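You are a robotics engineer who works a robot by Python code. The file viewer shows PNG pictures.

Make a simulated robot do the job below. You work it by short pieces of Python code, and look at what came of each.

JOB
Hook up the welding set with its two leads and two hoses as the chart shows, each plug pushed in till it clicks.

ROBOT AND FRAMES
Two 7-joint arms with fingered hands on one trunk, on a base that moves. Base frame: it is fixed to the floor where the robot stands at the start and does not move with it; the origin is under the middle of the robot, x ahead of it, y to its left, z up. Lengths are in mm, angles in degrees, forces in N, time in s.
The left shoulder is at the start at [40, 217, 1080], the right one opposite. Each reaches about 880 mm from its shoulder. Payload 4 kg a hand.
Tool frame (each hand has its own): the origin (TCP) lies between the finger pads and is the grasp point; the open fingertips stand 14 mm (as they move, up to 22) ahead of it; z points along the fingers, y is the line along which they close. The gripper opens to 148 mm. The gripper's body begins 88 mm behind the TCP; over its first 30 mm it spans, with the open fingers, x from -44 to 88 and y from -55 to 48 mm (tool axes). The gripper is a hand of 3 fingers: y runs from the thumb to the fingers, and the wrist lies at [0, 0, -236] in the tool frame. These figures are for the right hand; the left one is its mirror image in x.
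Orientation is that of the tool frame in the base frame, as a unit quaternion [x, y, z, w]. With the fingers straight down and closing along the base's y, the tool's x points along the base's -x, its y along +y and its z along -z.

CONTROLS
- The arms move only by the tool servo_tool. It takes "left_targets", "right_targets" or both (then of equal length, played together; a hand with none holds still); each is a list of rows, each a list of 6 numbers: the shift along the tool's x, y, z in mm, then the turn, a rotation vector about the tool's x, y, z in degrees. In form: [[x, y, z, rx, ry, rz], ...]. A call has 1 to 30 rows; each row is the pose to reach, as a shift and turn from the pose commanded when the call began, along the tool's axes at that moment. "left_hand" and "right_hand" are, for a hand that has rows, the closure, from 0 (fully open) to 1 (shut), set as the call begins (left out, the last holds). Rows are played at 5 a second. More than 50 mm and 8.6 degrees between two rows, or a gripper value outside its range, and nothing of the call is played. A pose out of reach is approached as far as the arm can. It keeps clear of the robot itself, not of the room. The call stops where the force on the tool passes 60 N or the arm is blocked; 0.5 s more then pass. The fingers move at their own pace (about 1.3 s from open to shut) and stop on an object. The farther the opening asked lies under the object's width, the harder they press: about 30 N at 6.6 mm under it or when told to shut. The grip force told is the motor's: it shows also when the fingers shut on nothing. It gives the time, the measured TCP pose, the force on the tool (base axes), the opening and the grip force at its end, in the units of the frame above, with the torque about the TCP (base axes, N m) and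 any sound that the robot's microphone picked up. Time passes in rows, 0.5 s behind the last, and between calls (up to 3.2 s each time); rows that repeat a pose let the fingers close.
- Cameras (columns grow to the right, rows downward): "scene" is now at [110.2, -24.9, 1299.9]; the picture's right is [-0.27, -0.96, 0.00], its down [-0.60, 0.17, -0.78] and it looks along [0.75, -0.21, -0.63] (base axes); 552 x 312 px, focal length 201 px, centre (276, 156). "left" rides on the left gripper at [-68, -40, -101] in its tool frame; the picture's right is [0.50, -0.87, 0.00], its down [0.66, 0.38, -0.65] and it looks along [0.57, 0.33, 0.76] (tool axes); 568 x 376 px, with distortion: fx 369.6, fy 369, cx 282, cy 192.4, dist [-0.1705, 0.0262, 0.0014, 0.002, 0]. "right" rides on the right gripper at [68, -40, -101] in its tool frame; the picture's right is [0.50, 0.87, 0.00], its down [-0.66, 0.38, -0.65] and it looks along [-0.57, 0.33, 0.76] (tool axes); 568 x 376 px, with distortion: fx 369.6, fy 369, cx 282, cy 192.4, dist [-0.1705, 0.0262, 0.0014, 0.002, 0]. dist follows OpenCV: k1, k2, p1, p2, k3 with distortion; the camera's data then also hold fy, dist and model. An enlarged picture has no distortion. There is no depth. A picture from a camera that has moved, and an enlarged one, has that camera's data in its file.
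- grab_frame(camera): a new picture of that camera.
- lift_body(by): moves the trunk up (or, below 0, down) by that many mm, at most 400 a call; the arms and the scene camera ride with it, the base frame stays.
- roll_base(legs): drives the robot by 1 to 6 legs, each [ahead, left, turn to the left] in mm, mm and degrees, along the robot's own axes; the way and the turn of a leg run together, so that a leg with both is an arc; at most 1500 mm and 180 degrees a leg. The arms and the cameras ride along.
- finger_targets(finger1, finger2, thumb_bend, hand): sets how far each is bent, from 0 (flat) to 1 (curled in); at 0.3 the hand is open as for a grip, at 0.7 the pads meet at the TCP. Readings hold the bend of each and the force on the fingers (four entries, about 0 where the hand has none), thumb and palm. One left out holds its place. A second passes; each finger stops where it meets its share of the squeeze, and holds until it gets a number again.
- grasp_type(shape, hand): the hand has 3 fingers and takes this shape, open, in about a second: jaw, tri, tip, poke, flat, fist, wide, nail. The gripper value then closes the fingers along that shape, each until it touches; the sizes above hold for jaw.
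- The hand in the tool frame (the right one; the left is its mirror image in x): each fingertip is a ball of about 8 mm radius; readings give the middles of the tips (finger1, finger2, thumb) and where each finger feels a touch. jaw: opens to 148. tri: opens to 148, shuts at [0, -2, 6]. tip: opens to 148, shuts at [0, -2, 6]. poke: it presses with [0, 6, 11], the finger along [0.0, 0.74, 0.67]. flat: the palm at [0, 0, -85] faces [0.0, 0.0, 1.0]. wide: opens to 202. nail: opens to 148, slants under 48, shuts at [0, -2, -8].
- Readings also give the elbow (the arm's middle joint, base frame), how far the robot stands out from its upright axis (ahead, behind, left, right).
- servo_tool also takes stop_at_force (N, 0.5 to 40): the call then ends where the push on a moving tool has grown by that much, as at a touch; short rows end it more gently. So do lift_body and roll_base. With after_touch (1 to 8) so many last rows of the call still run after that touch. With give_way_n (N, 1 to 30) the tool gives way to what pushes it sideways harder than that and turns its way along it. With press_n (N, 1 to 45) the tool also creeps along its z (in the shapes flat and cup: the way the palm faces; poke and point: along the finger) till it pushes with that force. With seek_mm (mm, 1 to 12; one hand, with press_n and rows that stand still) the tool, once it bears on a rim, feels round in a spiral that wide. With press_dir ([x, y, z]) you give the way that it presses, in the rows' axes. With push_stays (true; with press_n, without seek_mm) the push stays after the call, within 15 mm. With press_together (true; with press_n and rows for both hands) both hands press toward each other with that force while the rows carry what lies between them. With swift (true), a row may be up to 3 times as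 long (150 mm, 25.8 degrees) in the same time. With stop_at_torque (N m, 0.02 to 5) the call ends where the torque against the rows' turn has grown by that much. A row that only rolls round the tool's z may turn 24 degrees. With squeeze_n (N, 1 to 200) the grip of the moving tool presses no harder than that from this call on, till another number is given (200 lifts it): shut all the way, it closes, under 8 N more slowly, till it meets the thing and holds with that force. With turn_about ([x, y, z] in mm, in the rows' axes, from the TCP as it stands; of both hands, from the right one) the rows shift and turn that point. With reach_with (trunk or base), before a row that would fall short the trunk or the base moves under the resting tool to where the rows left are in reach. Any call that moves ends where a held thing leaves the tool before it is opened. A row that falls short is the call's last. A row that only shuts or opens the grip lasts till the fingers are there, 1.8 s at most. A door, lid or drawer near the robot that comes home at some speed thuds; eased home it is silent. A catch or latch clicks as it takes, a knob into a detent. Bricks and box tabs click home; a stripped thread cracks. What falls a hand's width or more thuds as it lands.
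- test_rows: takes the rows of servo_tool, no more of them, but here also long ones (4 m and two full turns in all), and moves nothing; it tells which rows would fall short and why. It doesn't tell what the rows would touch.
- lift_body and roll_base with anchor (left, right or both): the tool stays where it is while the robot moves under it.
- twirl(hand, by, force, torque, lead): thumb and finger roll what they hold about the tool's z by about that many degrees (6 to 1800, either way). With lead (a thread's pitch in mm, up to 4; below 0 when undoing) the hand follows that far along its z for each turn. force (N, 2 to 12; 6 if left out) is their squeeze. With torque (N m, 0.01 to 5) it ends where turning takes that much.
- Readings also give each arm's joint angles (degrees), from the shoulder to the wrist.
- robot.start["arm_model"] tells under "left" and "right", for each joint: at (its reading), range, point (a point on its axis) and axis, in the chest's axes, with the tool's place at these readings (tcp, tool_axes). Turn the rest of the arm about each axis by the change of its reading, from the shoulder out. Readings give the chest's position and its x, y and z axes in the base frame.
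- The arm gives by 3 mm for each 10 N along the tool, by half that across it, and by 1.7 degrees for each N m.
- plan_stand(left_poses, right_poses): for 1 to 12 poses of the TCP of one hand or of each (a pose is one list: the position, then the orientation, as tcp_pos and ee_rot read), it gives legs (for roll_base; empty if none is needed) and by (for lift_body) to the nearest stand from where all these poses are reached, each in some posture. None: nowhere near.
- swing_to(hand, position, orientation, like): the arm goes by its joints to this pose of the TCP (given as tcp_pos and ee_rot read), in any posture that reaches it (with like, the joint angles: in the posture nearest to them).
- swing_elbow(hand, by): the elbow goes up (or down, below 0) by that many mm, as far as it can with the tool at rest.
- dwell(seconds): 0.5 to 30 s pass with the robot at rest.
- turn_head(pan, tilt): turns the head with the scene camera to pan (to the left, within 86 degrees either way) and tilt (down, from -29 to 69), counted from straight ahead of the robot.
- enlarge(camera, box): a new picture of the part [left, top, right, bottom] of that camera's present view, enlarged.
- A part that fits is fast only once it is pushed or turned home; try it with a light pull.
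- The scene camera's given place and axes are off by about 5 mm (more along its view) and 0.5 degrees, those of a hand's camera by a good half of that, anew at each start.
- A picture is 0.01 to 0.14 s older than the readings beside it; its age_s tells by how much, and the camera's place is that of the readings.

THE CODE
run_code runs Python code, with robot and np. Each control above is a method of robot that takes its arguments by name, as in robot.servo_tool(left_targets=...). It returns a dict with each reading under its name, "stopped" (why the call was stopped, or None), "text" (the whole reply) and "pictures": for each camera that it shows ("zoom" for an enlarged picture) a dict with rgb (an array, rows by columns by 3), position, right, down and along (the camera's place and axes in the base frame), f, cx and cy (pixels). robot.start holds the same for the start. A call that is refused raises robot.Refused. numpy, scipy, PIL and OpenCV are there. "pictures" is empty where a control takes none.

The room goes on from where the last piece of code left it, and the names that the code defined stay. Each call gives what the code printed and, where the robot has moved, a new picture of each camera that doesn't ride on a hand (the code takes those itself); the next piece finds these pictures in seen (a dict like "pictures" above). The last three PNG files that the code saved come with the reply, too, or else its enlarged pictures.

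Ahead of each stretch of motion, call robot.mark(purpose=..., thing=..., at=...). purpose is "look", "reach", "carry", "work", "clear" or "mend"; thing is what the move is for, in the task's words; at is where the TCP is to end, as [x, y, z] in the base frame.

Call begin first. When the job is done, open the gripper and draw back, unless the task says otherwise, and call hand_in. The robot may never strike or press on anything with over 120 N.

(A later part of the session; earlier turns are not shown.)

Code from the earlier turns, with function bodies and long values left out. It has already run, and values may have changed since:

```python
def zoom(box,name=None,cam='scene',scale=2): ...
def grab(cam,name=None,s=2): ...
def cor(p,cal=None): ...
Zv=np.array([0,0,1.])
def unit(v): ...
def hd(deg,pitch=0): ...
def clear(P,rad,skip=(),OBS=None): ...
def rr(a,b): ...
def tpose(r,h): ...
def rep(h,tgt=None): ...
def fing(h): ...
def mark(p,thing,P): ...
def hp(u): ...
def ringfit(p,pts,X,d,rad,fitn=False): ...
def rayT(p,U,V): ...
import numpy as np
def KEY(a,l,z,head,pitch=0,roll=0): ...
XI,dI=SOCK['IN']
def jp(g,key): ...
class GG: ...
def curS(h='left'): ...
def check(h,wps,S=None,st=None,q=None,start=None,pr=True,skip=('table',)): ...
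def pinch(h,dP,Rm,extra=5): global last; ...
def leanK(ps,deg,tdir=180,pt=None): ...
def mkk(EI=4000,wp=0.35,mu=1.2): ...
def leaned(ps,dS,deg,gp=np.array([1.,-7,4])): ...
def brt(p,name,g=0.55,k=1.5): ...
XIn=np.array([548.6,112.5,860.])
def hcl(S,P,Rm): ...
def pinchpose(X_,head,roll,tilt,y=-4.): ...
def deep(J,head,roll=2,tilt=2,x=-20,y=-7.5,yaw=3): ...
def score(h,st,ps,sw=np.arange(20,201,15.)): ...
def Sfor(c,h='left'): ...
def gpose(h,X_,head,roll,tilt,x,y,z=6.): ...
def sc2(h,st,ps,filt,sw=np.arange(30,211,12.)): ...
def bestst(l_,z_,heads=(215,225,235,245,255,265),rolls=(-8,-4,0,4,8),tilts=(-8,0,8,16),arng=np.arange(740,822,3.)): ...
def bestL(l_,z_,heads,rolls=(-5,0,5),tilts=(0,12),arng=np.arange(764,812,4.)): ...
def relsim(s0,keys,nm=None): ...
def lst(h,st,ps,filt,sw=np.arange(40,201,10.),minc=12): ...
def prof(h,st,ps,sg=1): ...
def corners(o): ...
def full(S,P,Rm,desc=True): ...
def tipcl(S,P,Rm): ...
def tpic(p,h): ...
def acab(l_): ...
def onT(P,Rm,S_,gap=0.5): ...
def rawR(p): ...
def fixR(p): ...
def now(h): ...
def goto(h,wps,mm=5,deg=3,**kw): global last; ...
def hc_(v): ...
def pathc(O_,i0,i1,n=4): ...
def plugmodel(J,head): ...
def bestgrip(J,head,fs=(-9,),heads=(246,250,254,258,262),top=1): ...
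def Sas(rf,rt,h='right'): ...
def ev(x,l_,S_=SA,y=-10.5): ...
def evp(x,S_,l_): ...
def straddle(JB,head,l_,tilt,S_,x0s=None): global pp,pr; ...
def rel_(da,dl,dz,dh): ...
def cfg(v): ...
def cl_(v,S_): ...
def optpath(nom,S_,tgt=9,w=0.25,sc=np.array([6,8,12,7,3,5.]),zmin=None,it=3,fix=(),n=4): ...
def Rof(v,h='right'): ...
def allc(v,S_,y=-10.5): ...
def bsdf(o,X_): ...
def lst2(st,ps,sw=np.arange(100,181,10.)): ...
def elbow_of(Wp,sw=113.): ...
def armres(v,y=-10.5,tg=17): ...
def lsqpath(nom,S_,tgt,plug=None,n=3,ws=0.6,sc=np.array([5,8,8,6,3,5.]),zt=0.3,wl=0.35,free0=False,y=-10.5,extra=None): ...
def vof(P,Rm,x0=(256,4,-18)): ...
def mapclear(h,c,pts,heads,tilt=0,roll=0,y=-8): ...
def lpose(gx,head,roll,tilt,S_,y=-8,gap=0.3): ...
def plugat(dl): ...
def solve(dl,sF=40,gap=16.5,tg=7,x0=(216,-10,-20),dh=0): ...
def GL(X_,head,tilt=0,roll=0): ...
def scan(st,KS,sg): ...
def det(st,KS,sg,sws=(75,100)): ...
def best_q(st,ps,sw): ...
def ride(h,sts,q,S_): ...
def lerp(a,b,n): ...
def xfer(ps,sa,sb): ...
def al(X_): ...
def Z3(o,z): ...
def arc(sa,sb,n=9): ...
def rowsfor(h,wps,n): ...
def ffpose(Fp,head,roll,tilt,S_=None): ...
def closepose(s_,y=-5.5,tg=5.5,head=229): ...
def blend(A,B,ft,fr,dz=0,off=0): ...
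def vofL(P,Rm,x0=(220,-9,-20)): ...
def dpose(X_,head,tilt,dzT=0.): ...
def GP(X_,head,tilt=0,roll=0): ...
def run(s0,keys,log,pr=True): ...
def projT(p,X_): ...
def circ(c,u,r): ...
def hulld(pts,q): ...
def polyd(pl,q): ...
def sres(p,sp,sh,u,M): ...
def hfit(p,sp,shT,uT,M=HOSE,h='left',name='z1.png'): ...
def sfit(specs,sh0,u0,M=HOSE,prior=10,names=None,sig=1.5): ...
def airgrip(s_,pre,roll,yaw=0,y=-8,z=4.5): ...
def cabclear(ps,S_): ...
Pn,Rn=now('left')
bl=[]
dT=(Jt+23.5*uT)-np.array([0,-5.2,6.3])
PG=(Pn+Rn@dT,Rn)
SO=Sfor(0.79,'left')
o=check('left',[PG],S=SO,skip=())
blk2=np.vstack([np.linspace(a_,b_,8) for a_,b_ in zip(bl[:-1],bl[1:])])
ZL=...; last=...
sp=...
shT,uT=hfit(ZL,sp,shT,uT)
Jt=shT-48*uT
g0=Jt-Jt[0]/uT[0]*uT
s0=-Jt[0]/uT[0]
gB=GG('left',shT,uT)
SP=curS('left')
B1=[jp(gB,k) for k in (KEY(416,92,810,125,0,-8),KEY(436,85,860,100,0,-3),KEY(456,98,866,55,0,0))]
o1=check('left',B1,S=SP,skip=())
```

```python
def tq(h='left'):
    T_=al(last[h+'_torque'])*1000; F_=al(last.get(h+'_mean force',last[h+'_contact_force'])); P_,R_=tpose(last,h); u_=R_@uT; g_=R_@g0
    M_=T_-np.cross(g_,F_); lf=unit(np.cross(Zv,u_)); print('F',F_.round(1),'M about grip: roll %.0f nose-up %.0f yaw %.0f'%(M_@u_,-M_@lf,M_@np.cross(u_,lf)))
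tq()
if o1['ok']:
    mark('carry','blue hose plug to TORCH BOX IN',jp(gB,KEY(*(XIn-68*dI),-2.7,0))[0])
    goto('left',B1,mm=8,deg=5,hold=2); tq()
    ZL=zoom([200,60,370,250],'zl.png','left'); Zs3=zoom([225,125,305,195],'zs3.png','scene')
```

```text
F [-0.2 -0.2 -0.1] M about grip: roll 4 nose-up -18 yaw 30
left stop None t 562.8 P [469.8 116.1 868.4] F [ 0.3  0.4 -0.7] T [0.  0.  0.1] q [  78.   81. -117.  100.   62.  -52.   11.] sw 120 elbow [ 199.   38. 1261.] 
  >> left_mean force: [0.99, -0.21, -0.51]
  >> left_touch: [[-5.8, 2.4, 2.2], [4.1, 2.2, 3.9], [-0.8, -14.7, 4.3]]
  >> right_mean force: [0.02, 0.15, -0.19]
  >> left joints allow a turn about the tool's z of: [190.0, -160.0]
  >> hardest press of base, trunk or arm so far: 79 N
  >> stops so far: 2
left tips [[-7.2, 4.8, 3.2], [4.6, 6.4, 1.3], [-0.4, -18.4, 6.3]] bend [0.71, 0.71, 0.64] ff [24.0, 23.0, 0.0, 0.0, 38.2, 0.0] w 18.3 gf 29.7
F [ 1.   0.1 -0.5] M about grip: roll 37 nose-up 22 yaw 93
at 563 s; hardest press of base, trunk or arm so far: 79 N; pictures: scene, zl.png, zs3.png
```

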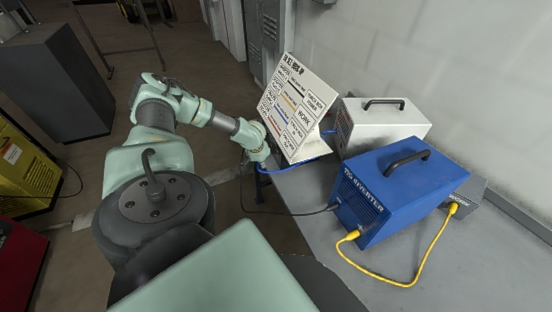

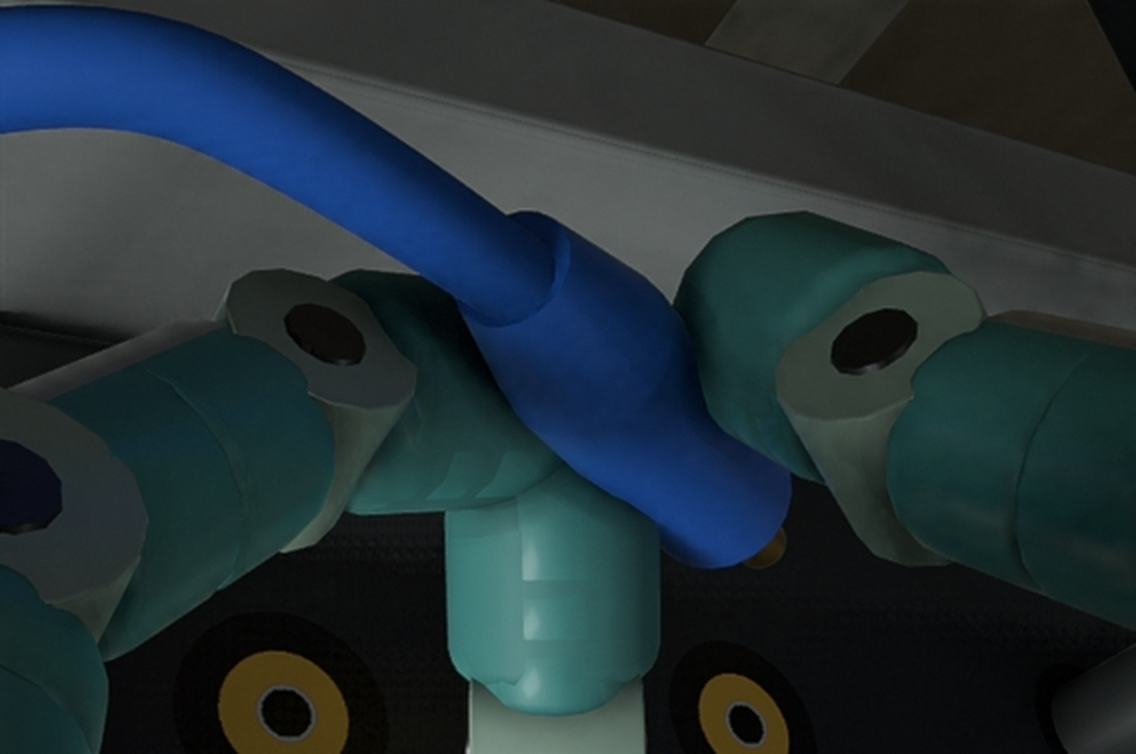

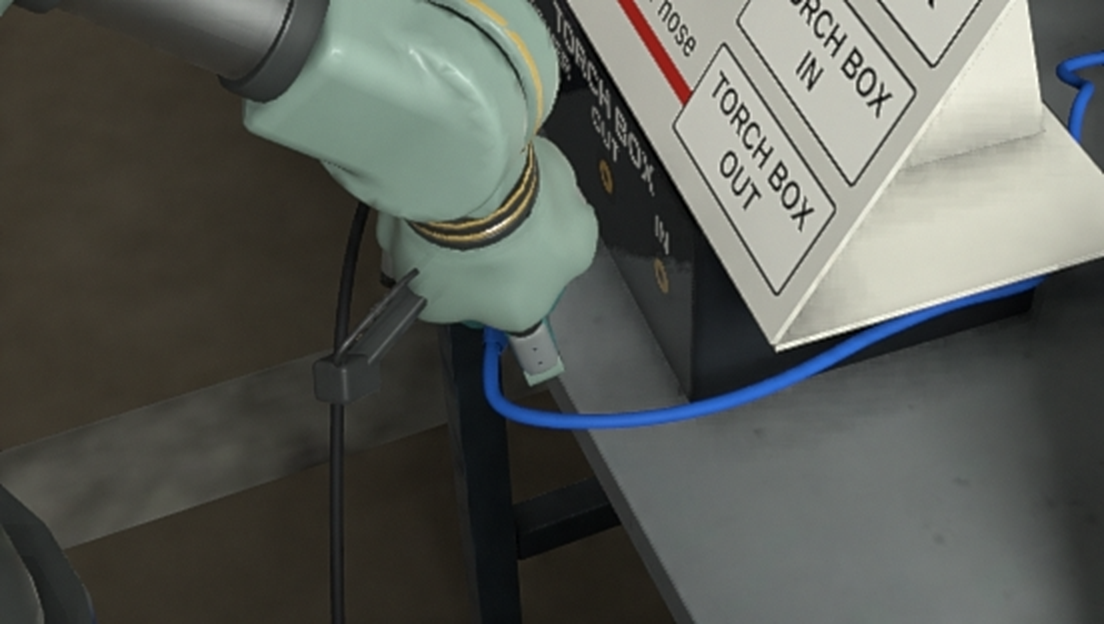

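```python
Zr=zoom([175,195,285,290],'zr.png','left')
sp={'body':[(465,320),(490,367),(517,418),(668,548),(690,565),(722,569),(755,553),(783,520),(791,488),(668,302),(640,277),(600,252),(555,220),(528,211)],'rear':[(570,255),(558,290),(530,317),(495,326)],'pin':[(750,567),(765,569),(780,560),(787,545)]}
shT,uT=hfit(ZL,sp,shT,uT); Jt=shT-48*uT; g0=Jt-Jt[0]/uT[0]*uT; s0=-Jt[0]/uT[0]; print('at x=0',g0,'s',s0)
```

```text
res px [1, 0, 2, -5, -1, 2, 0, -1, -1, 0, -2, -2, 1, 1, 0, 0, 0, 0, 1, 0, 0, 1] sd [0.5, 0.5, 0.3, 0.2, 0.2]
sh [480.6 140.  865.1] (54.7, 0.4) | tool sh [22.6 -4.2 14.4] J [-21.2  -5.9  -5.2] yaw -2.2 prelean 24.1
at x=0 [ 0.  -5.1  4.3] s 23.219237417851833
at 567 s; hardest press of base, trunk or arm so far: 79 N; pictures: zr.png, z1.png
```

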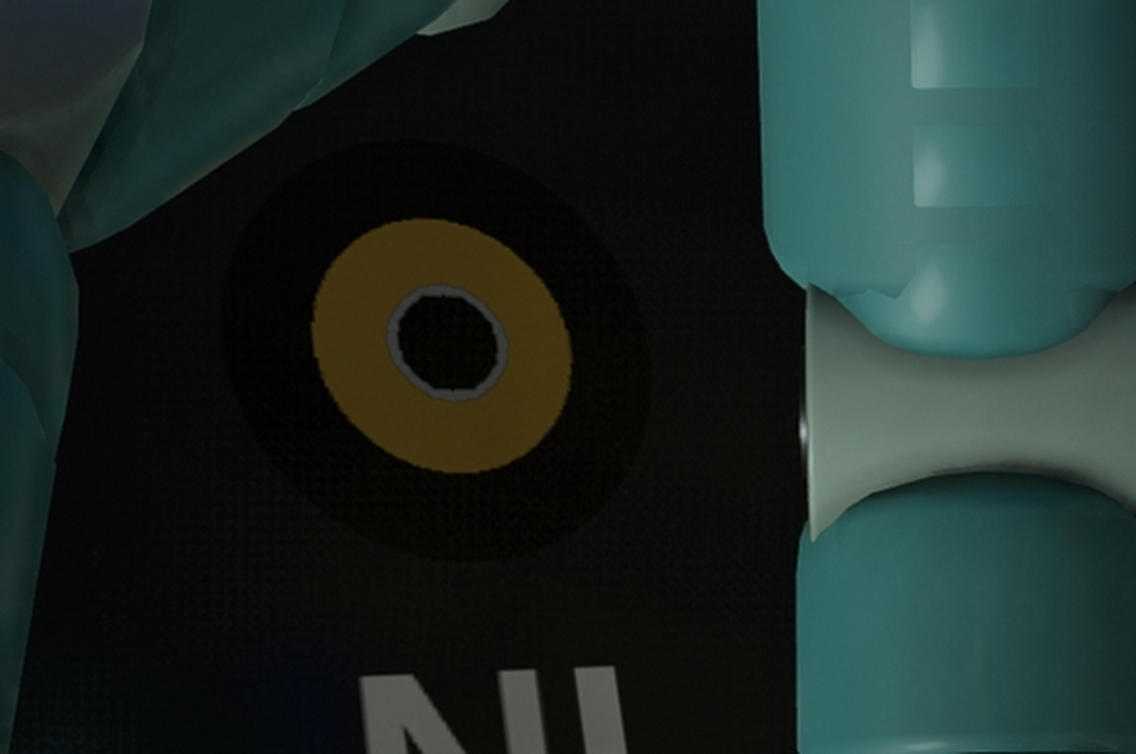

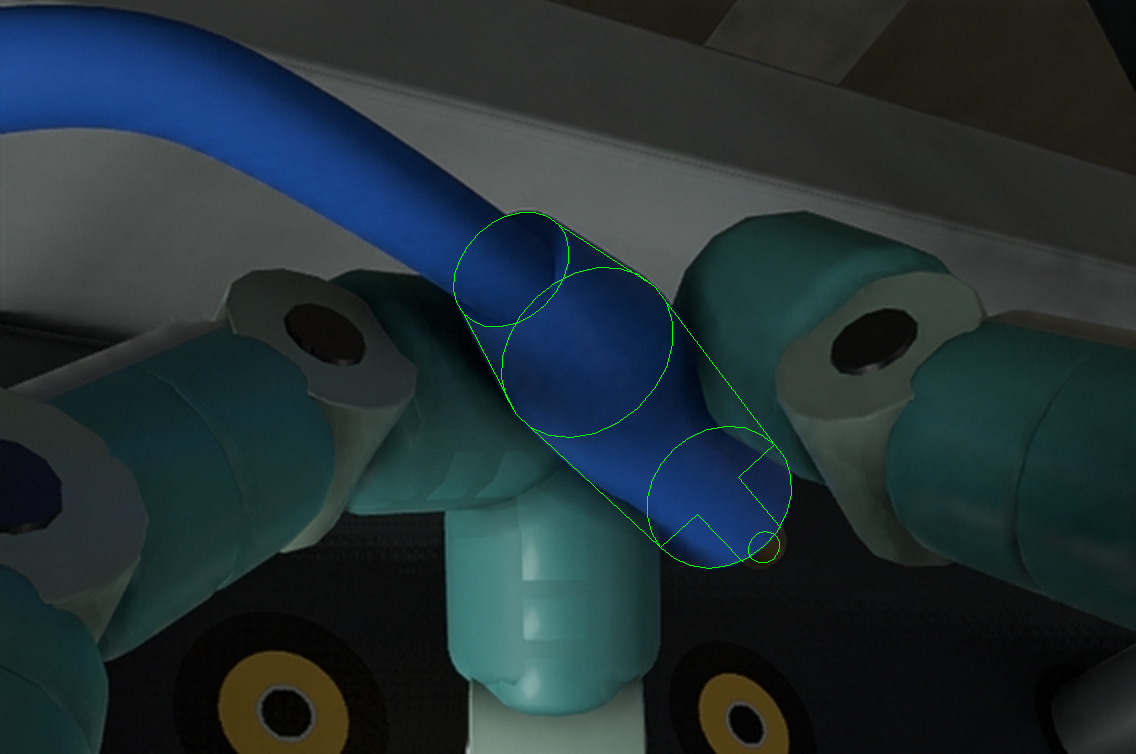

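```python
Xs,_=ringfit(Zr,[(311,325),(330,265),(375,228),(430,218),(490,232),(545,280),(571,355),(555,425),(510,464),(460,474),(400,460),(345,412)],XIn,dI,9.15)
gB=GG('left',shT,uT)
if np.linalg.norm(Xs-XIn)<7:
    Xa=(Xs+XIn)/2
    B2=[jp(gB,k) for k in (KEY(465,110,863,22,0,-3),KEY(*(Xa-76*dI),-3.5,0,-5),KEY(*(Xa-71*dI),-4,0,-5))]
    o2=check('left',B2,S=SP,skip=())
    if o2['ok'] and o2['hand'][0]>10:
        goto('left',B2,mm=4,deg=5,hold=1); tq()
        ZL=zoom([250,100,400,265],'zl.png','left')
```

```text
ring [547.9 115.9 861.9] (357.3, 0.0) rms 0.08
check {'err': 0.1, 'arm': (138.8, 'board', 12, 0), 'hand': (20.8, 'torch', 11, 13), 'marg': 26} [  74.   79. -114.   77.  130.  -36. -118.] sw 124
left stop None t 573.4 P [498.5 111.6 865.5] F [ 0.2 -0.3 -0.2] T [ 0.1 -0.   0.1] q [  71.   80. -110.   77.  130.  -38. -118.] sw 123 elbow [ 205.   40. 1250.] 
  >> left_touch: [-, [2.4, 4.3, 1.0], [2.2, -10.8, 1.9]]
  >> left joints allow a turn about the tool's z of: [50.0, -300.0]
  >> hardest press of base, trunk or arm so far: 79 N
  >> stops so far: 2
left tips [[-5.3, 5.6, 2.2], [4.7, 8.6, 0.9], [-0.6, -14.9, 4.4]] bend [0.71, 0.72, 0.65] ff [0.0, 28.9, 0.0, 0.1, 24.8, 0.1] w 17.9 gf 27.2
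F [ 0.2 -0.3 -0.2] M about grip: roll 63 nose-up 17 yaw 102
at 573 s; hardest press of base, trunk or arm so far: 79 N; pictures: scene, zl.png
```

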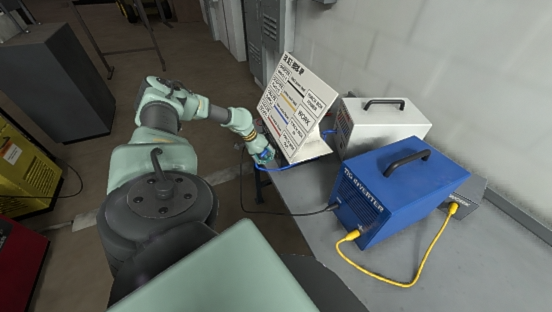

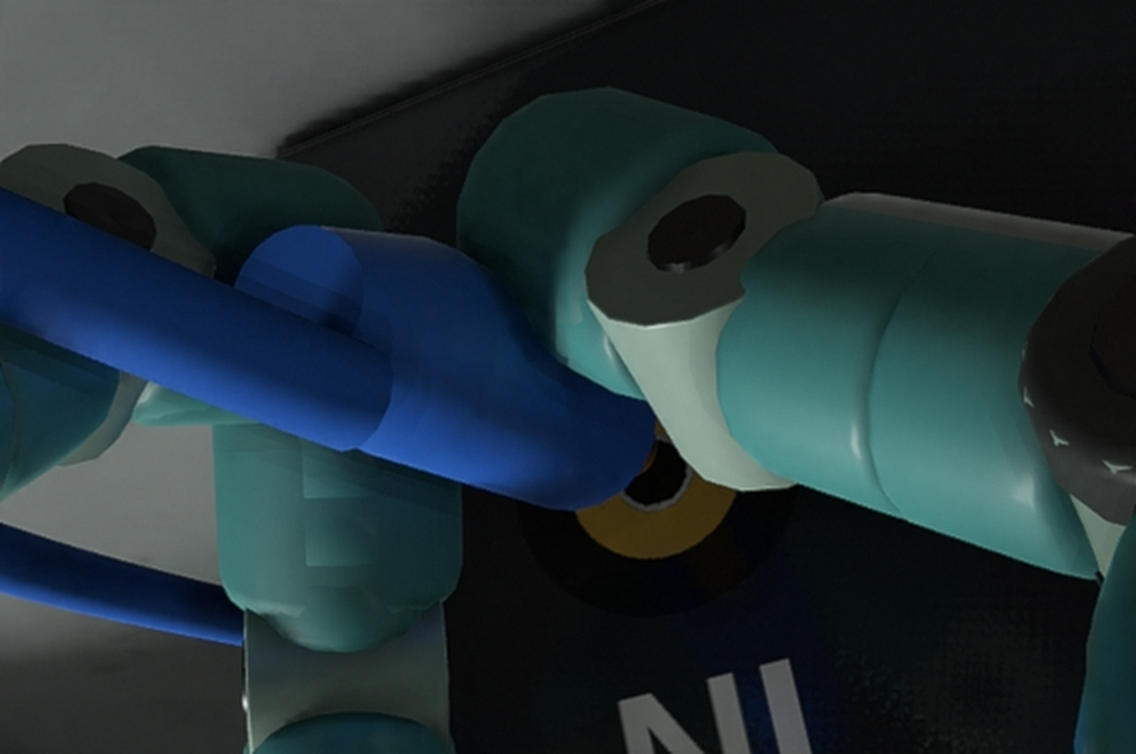

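```python
ZLa=ZL; ZL=zoom([200,60,400,265],'zl.png','left'); Zs3=zoom([225,125,305,215],'zs3.png','scene')
```

```text
at 575 s; hardest press of base, trunk or arm so far: 79 N; pictures: zl.png, zs3.png
```

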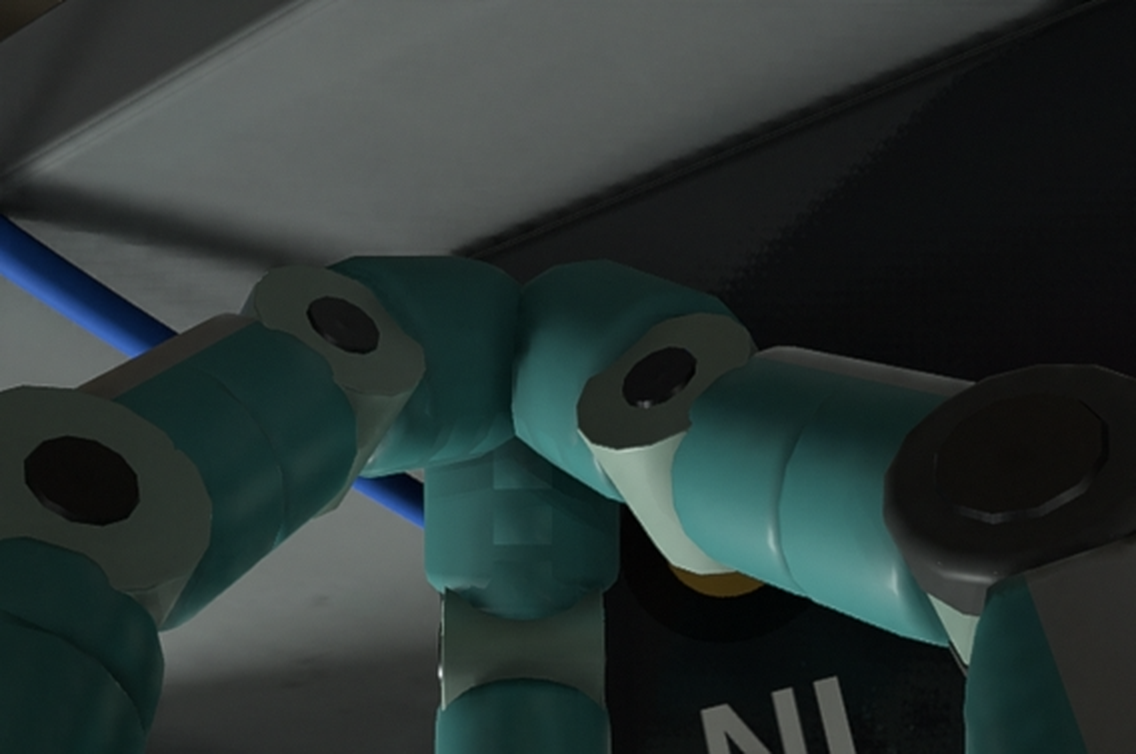

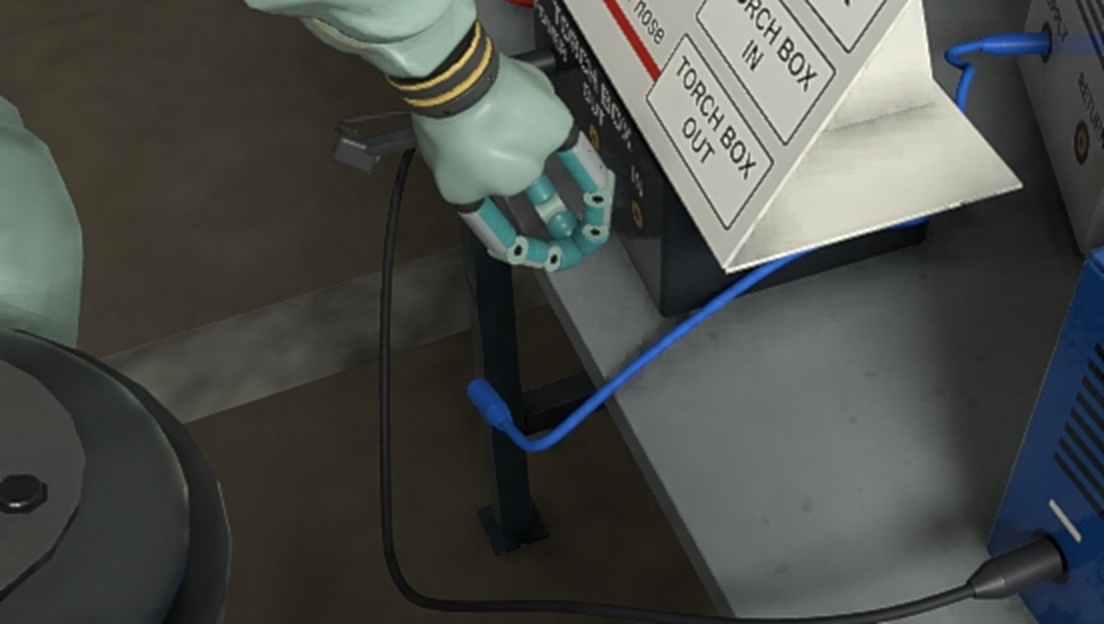

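```python
Zs3=zoom([248,172,282,198],'zs3.png','scene'); L5=grab('left'); brt(L5,'l5.png')
sp={'body':[(235,286),(255,250),(290,228),(330,226),(400,234),(445,244),(470,260),(480,482),(530,502),(572,510),(610,500),(640,475),(655,435)],'rear':[(355,260),(363,295),(355,325)]}
a_,b_=hfit(ZLa,sp,np.array([20,-8,12.]),unit(np.array([1,-0.2,0.5])))
```

```text
res px [0, 0, -1, 1, 1, 0, -2, -4, 0, 0, 0, 1, -1, 1, 1, 1] sd [0.9, 0.3, 0.4, 0.3, 0.4]
sh [525.9 113.2 863.2] (1.3, -9.6) | tool sh [24.8 -4.6 11.3] J [-15.4  -1.  -14.8] yaw 5.1 prelean 32.9
at 575 s; hardest press of base, trunk or arm so far: 79 N; pictures: zs3.png, l5.png, z1.png
```

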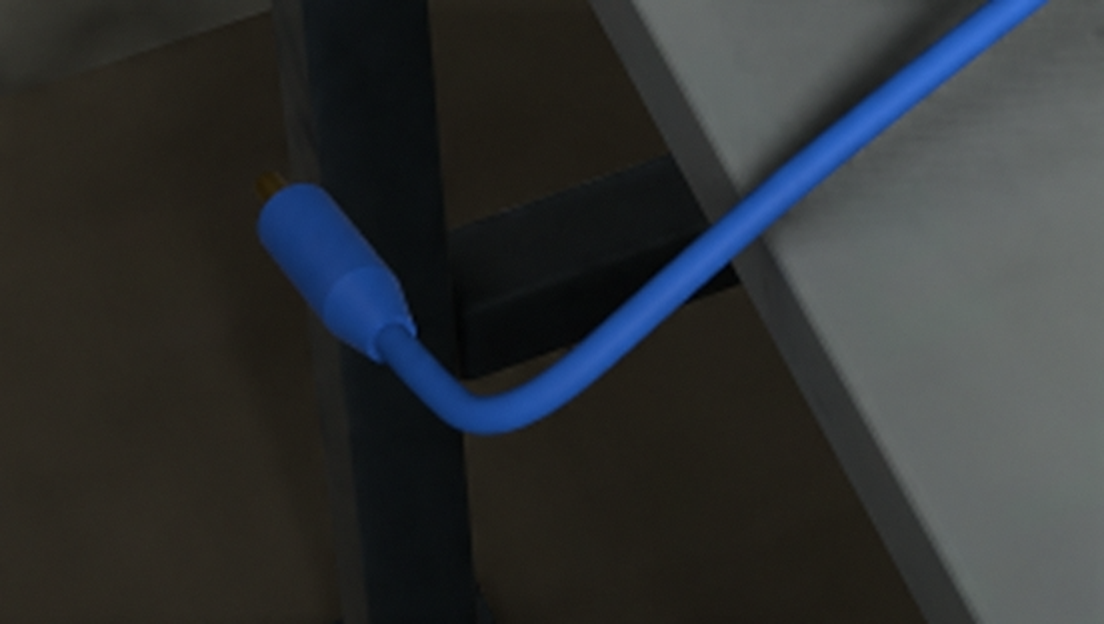

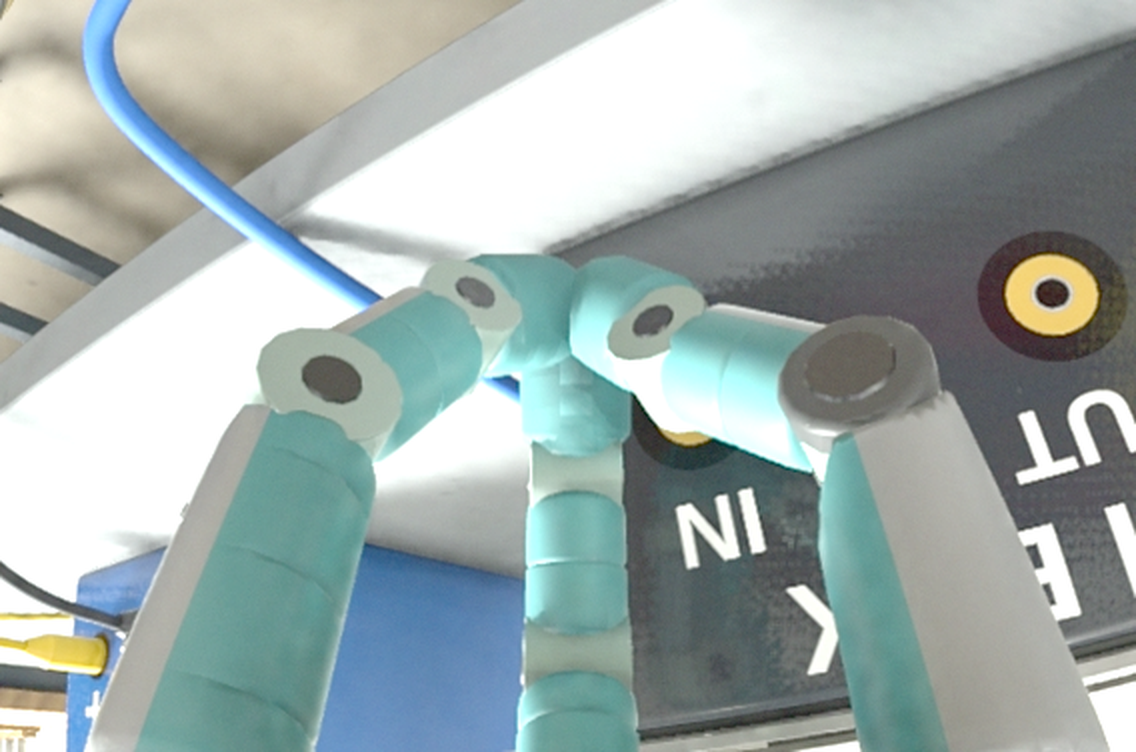

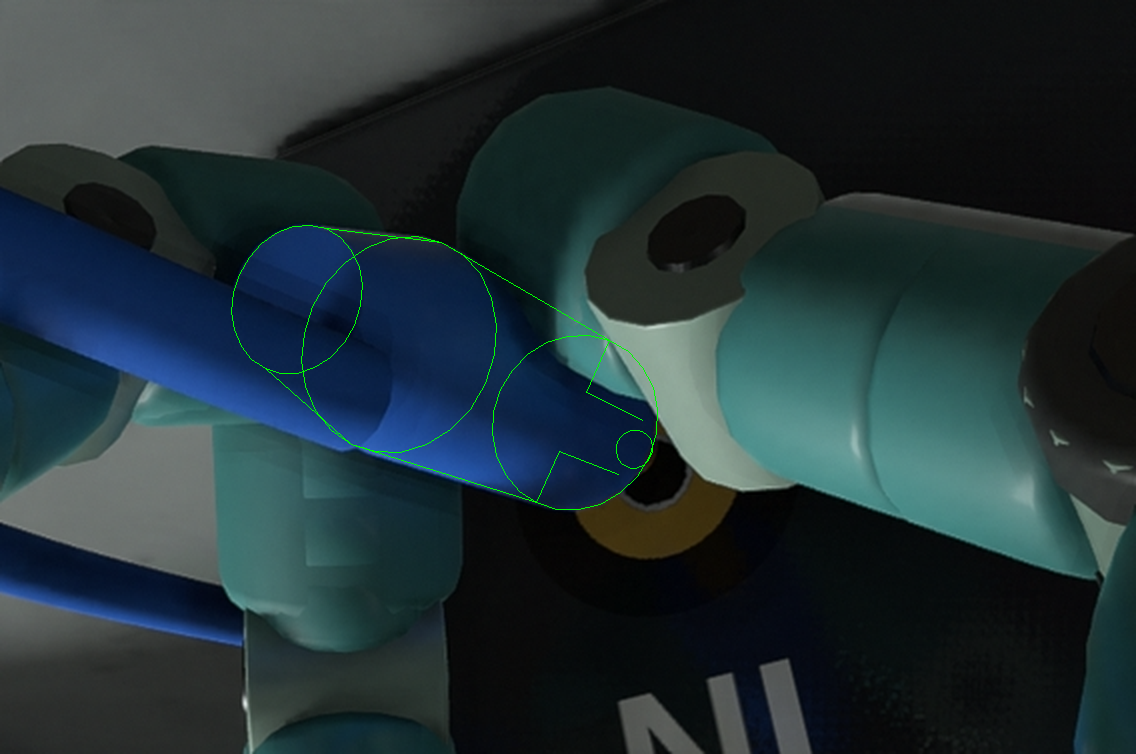

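```python
pl2=np.array([(395,340),(425,378),(455,405),(490,415),(530,402),(580,365),(660,298),(750,222),(850,140),(1020,5)],float); Z2c=cor(Zs3)
for U,V in [(114,0),(98,40),(108,88),(140,132),(190,175),(260,230),(340,282)]:
    o_,d_=rayT(L5,U,V); ts=np.linspace(60,420,721); Xs_=o_+ts[:,None]*d_; dd=polyd(pl2,projT(Z2c,Xs_)); i=np.argmin(dd); print(Xs_[i].round(0),dd[i].round(1),projT(Z2c,Xs_[i]).round(0))
sp={'body':[(259,230),(262,208),(280,189),(302,183),(322,188),(355,229),(392,272),(406,300),(416,325),(378,361),(352,346),(325,324),(295,285),(268,248)],'ring':[(323,305),(335,281),(358,266),(378,265)],'rear':[(374,345),(385,326),(402,320)],'pin':[(255,183),(263,173),(276,172),(259,195)]}
o_,d_=rayT(Zs3,292,215); s0=o_+d_*(765-o_[2])/d_[2]
sh,u=sfit([(Zs3,sp)],s0,hd(100)+[0,0,-0.2],prior=30,names=['o1.png']); print(sh.round(0),hp(u),(sh-48*u).round(0))
```

```text
[435.  38. 773.] 0.5 [[470. 409.]]
[437.  31. 779.] 0.5 [[494. 413.]]
[445.  26. 786.] 0.3 [[540. 395.]]
[456.  26. 792.] 1.1 [[595. 354.]]
[469.  29. 798.] 0.0 [[660. 298.]]
[489.  33. 806.] 0.2 [[751. 221.]]
[512.  38. 812.] 0.4 [[856. 136.]]
res px [-1, 1, 1, 0, -1, -2, -1, 0, 1, 0, 0, 0, 0, -2, -1, -1, -1, -1, 7, 6, 4, 2, 2, 2, 1] sd [1.6, 6.5, 8.4, 0.4, 0.7]
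[426. 112. 746.] (94.7, -18.4) [430.  66. 761.]
at 575 s; hardest press of base, trunk or arm so far: 79 N; pictures: o1.png
```

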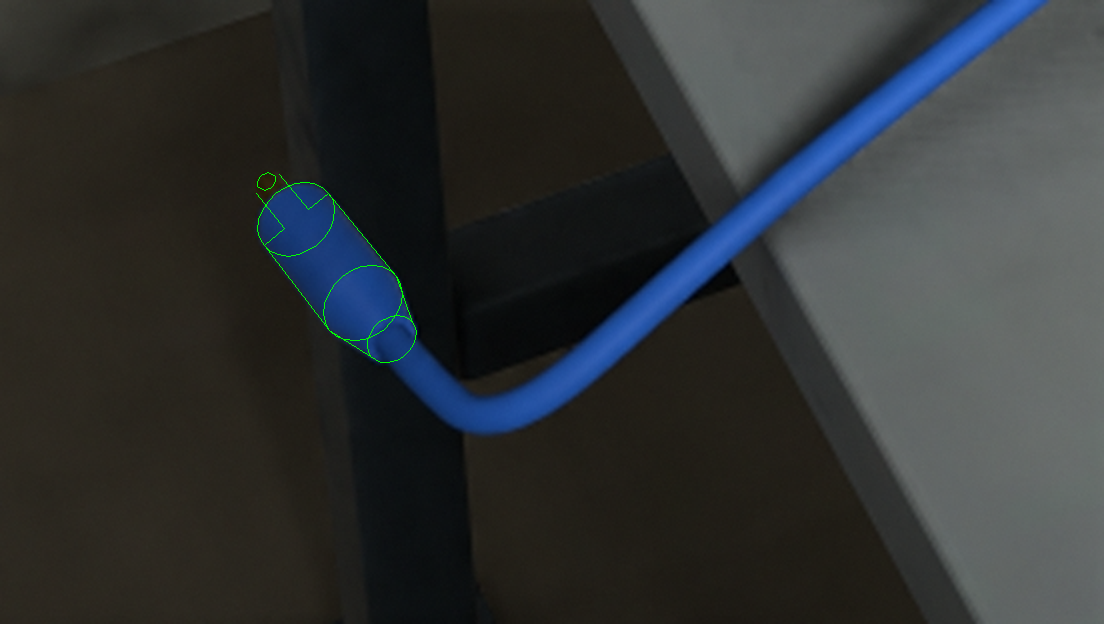

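```python
shB=np.array([426.,110,748]); uB=hd(94.7,-18.4); JB=shB-48*uB
SO=Sfor(0.77,'left')
PG=airgrip(22,11,-10,0,y=-6); PH=(PG[0]-PG[1][:,2]*42,PG[1]); PM=GP((450,100,845),45,8,-6)
o=check('left',[PM,PH],S=SO,skip=()); o2=check('left',[PM,PH,PG],S=SO,skip=())
if o['ok'] and o['hand'][0]>12:
    mark('mend','blue hose plug (slipped): take it again',PG[0])
    goto('left',[PM,PH],mm=14,deg=7,hold=1,left_hand=0.77)
    ZL=zoom([190,20,380,230],'zl.png','left')
```

```text
check {'err': 0.3, 'arm': (137.0, 'board', 12, 13), 'hand': (15.0, 'torch', 11, 0), 'marg': 23} [  72.   76. -124.   77.  126.  -38.  -13.] sw 134
check {'err': 0.3, 'arm': (115.9, 'board', 12, 23), 'hand': (15.0, 'torch', 11, 0), 'marg': 23} [  64.   71. -122.   70.  133.  -33.  -21.] sw 139
left stop None t 578.9 P [424.9  94.1 802.9] F [0.2 0.2 0. ] T [-0.  0.  0.] q [  71.   77. -122.   77.  126.  -38.  -13.] sw 134 elbow [ 214.   36. 1241.] 
  >> left joints allow a turn about the tool's z of: [160.0, -190.0]
  >> hardest press of base, trunk or arm so far: 79 N
  >> stops so far: 2
left tips [[-21.7, 14.3, 5.4], [21.0, 13.5, 5.7], [-0.8, -24.8, 6.3]] bend [0.61, 0.61, 0.61] ff [0.0, 0.1, 0.1, 0.0, 0.1, 0.1] w 33.3 gf 0.0
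at 579 s; hardest press of base, trunk or arm so far: 79 N; pictures: scene, zl.png
```

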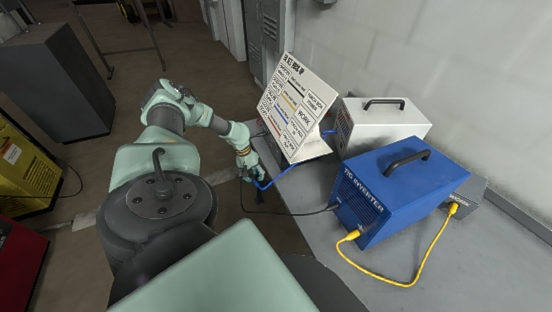

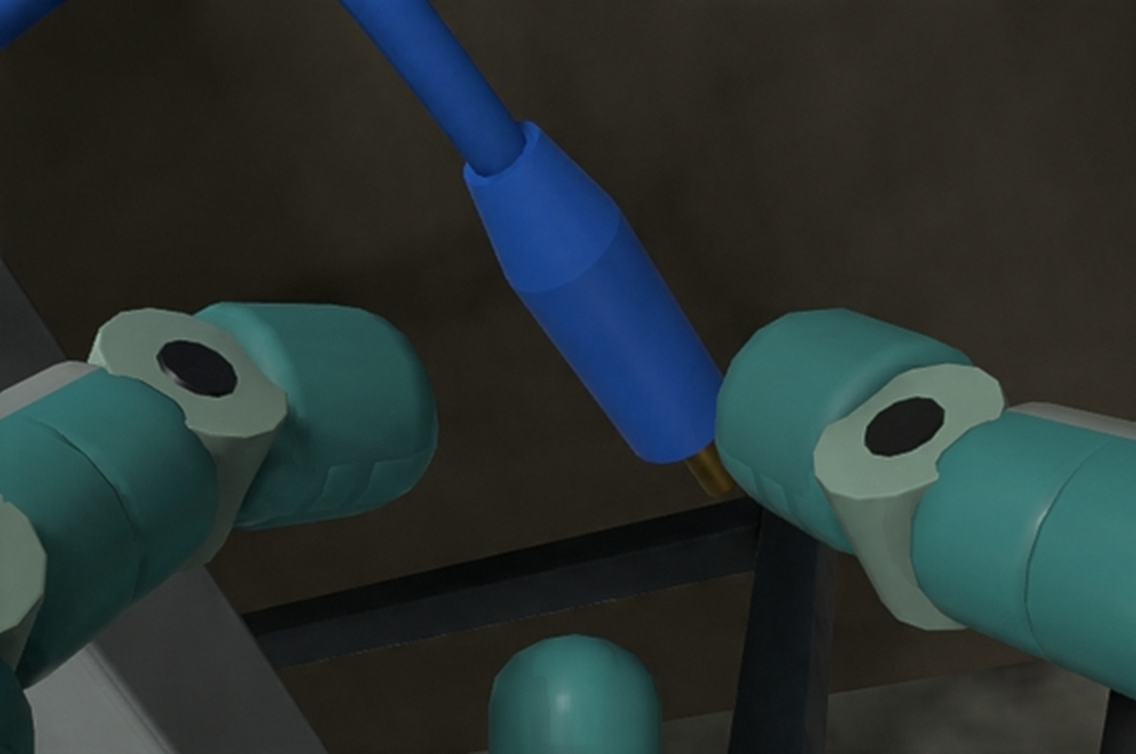

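```python
sp={'body':[(463,172),(482,218),(506,276),(550,335),(600,402),(638,453),(660,463),(690,455),(708,443),(705,347),(665,286),(615,204),(580,168),(540,127),(527,122)],'rear':[(539,138),(528,166),(505,184),(478,190)],'ring':[(540,292),(585,272),(612,240)],'pin':[(695,476),(708,493),(720,496),(734,487),(722,462)]}
Pn,Rn=now('left'); shT,uT=hfit(ZL,sp,Rn.T@(shB-Pn),Rn.T@uB)
shB,uB=Pn+Rn@shT,Rn@uT; JB=shB-48*uB
PG=airgrip(21,11,-10,0,y=-5.5,z=8.6); print(rr(PG[1],Rn),Rn.T@(PG[0]-Pn))
SO=Sfor(0.79,'left'); W_=[(PG[0]-PG[1][:,2]*20,PG[1]),PG]; o=check('left',W_,S=SO,skip=())
if o['ok'] and o['hand'][0]>8 and rr(PG[1],Rn)<10:
    mark('reach','blue hose plug',PG[0])
    goto('left',W_,mm=5,hold=1,left_hand=0.79)
    ZL=zoom([200,60,370,250],'zl.png','left')
```

```text
res px [3, 0, 0, -2, -2, -2, 1, 0, 0, 1, -2, -1, 1, 2, 2, 0, 0, 1, 0, -10, 1, 3, 4, 2, 1, 0, 2] sd [0.3, 0.5, 0.9, 0.3, 0.5]
sh [428.1 108.1 746.5] (94.6, -19.0) | tool sh [21.9 -4.8 53.2] J [-25.   -4.8  43.3] yaw -0.0 prelean 11.9
0.9128481344628528 [-4.4  0.7 39. ]
check {'err': 0.3, 'arm': (116.3, 'board', 12, 3), 'hand': (24.2, 'table', 4, 3), 'marg': 25} [  63.   71. -120.   70.  133.  -34.  -21.] sw 138
left stop None t 581.1 P [433.   84.1 765.2] F [-0.4  0.7 -0.2] T [-0. -0.  0.] q [  64.   72. -120.   71.  132.  -34.  -19.] sw 137 elbow [ 239.   29. 1217.] 
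  >> left joints allow a turn about the tool's z of: [160.0, -210.0]
  >> hardest press of base, trunk or arm so far: 79 N
  >> stops so far: 2
left tips [[-19.7, 11.8, 6.2], [19.7, 11.7, 6.0], [0.0, -23.1, 6.2]] bend [0.62, 0.62, 0.62] ff [0.0, 0.0, 0.1, 0.0, 0.0, 0.0] w 30.8 gf 0.1
at 581 s; hardest press of base, trunk or arm so far: 79 N; pictures: scene, z1.png, zl.png
```

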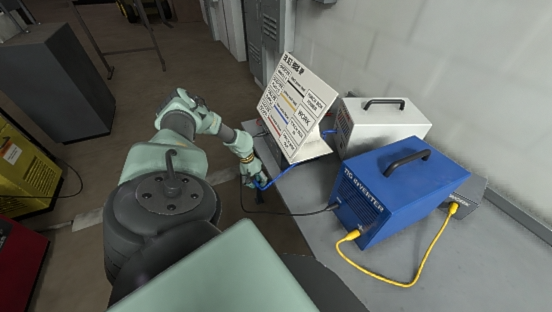

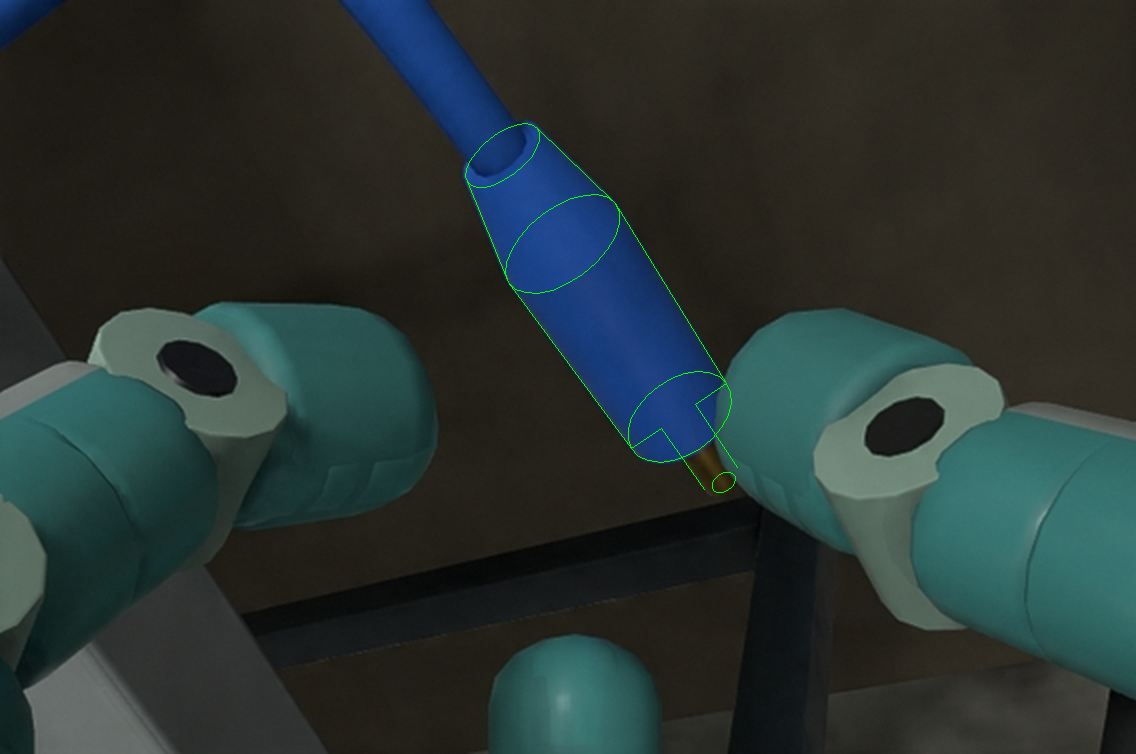

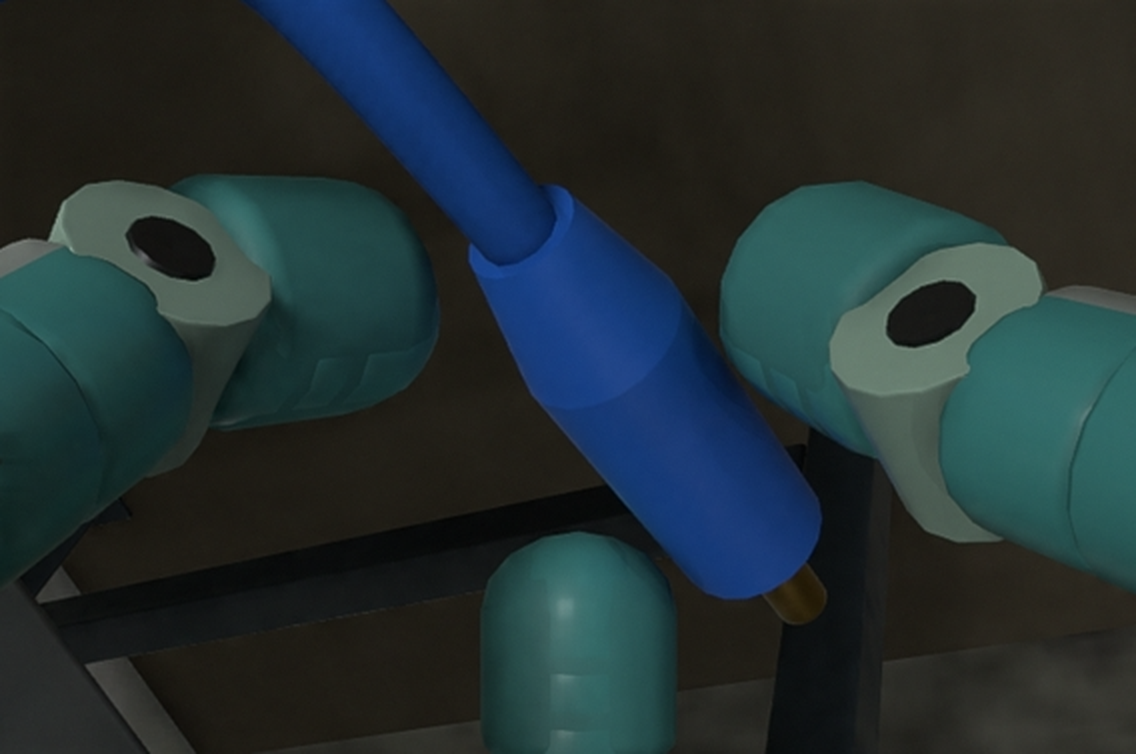

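```python
sp={'body':[(468,255),(492,315),(526,388),(580,453),(640,522),(695,585),(722,600),(760,596),(800,570),(821,530),(815,498),(770,432),(720,358),(670,279),(625,240),(572,194),(550,184)],'rear':[(574,208),(562,245),(535,270),(500,278)],'ring':[(575,408),(635,385),(675,335)],'pin':[(775,608),(785,621),(802,625),(820,615),(827,598),(817,577)]}
Pn,Rn=now('left'); shT,uT=hfit(ZL,sp,Rn.T@(shB-Pn),Rn.T@uB); Jt=shT-48*uT; g0=Jt-Jt[0]/uT[0]*uT; s0=-Jt[0]/uT[0]; print('at x=0',g0,'s',s0)
```

```text
res px [0, 1, 0, 0, 0, -1, 1, 1, 1, 0, -2, -3, -4, -1, 0, 2, 1, -1, 0, 0, 0, 0, 1, 1, 3, 4, 1, 2, 0, 1] sd [0.2, 0.3, 0.4, 0.2, 0.3]
sh [428.4 107.9 750.2] (94.5, -19.0) | tool sh [27.2 -5.5 12.3] J [-19.8  -5.8   2.9] yaw -0.3 prelean 11.2
at x=0 [ 0.  -5.7  6.9] s 20.232719722557572
at 581 s; hardest press of base, trunk or arm so far: 79 N; pictures: z1.png
```

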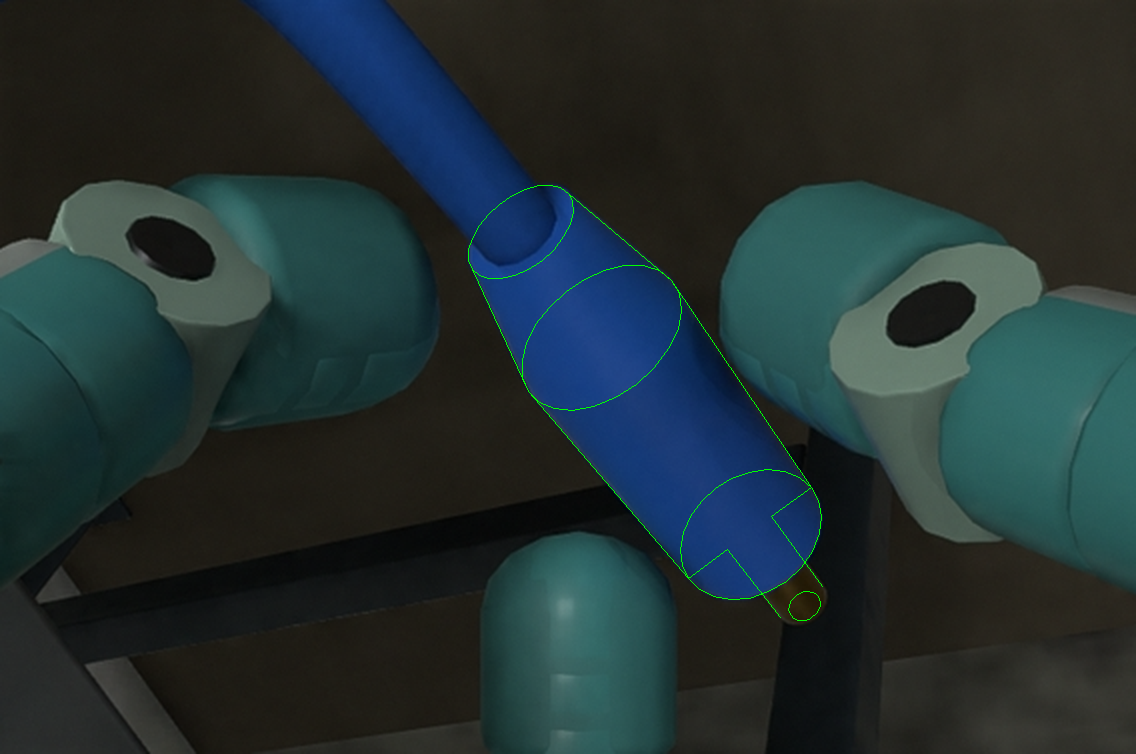

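```python
goto('left',[(Pn+Rn@np.array([1.9,0,-1.4]),Rn)],mm=3,hold=1)
last=robot.servo_tool(left_targets=[[0,0,0,0,0,0]]*7,left_hand=1.0,squeeze_n=30); rep('left'); fing('left')
ZL=zoom([200,60,370,250],'zl.png','left')
```

```text
left stop None t 581.7 P [431.9  86.  766.1] F [0.3 0.5 0.2] T [ 0. -0. -0.] q [  63.   72. -119.   71.  132.  -35.  -20.] sw 137 elbow [ 241.   28. 1218.] 
  >> left joints allow a turn about the tool's z of: [160.0, -210.0]
  >> hardest press of base, trunk or arm so far: 79 N
  >> stops so far: 2
left tips [[-19.7, 11.8, 6.2], [19.7, 11.7, 6.0], [0.0, -23.1, 6.2]] bend [0.62, 0.62, 0.62] ff [0.0, 0.1, 0.0, 0.0, 0.0, 0.1] w 30.8 gf 0.0
left stop None t 583.7 P [431.6  85.8 766.2] F [-0.4  0.5 -0.7] T [-0. -0. -0.] q [  63.   72. -119.   71.  132.  -35.  -20.] sw 137 elbow [ 241.   29. 1222.] 
  >> left_mean force: [-0.36, 0.12, 0.29]
  >> left_touch: [-, [0.7, 7.1, 6.1], [-0.8, -10.1, 7.0]]
  >> right_mean force: [-0.04, -0.18, 0.15]
  >> left joints allow a turn about the tool's z of: [160.0, -210.0]
  >> hardest press of base, trunk or arm so far: 79 N
  >> stops so far: 2
left tips [[-6.4, 8.8, 3.0], [4.6, 8.9, 1.7], [-0.4, -13.7, 5.3]] bend [0.7, 0.71, 0.66] ff [0.1, 27.3, 0.0, 0.0, 28.7, 0.0] w 15.8 gf 29.8
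at 584 s; hardest press of base, trunk or arm so far: 79 N; pictures: scene, zl.png
```

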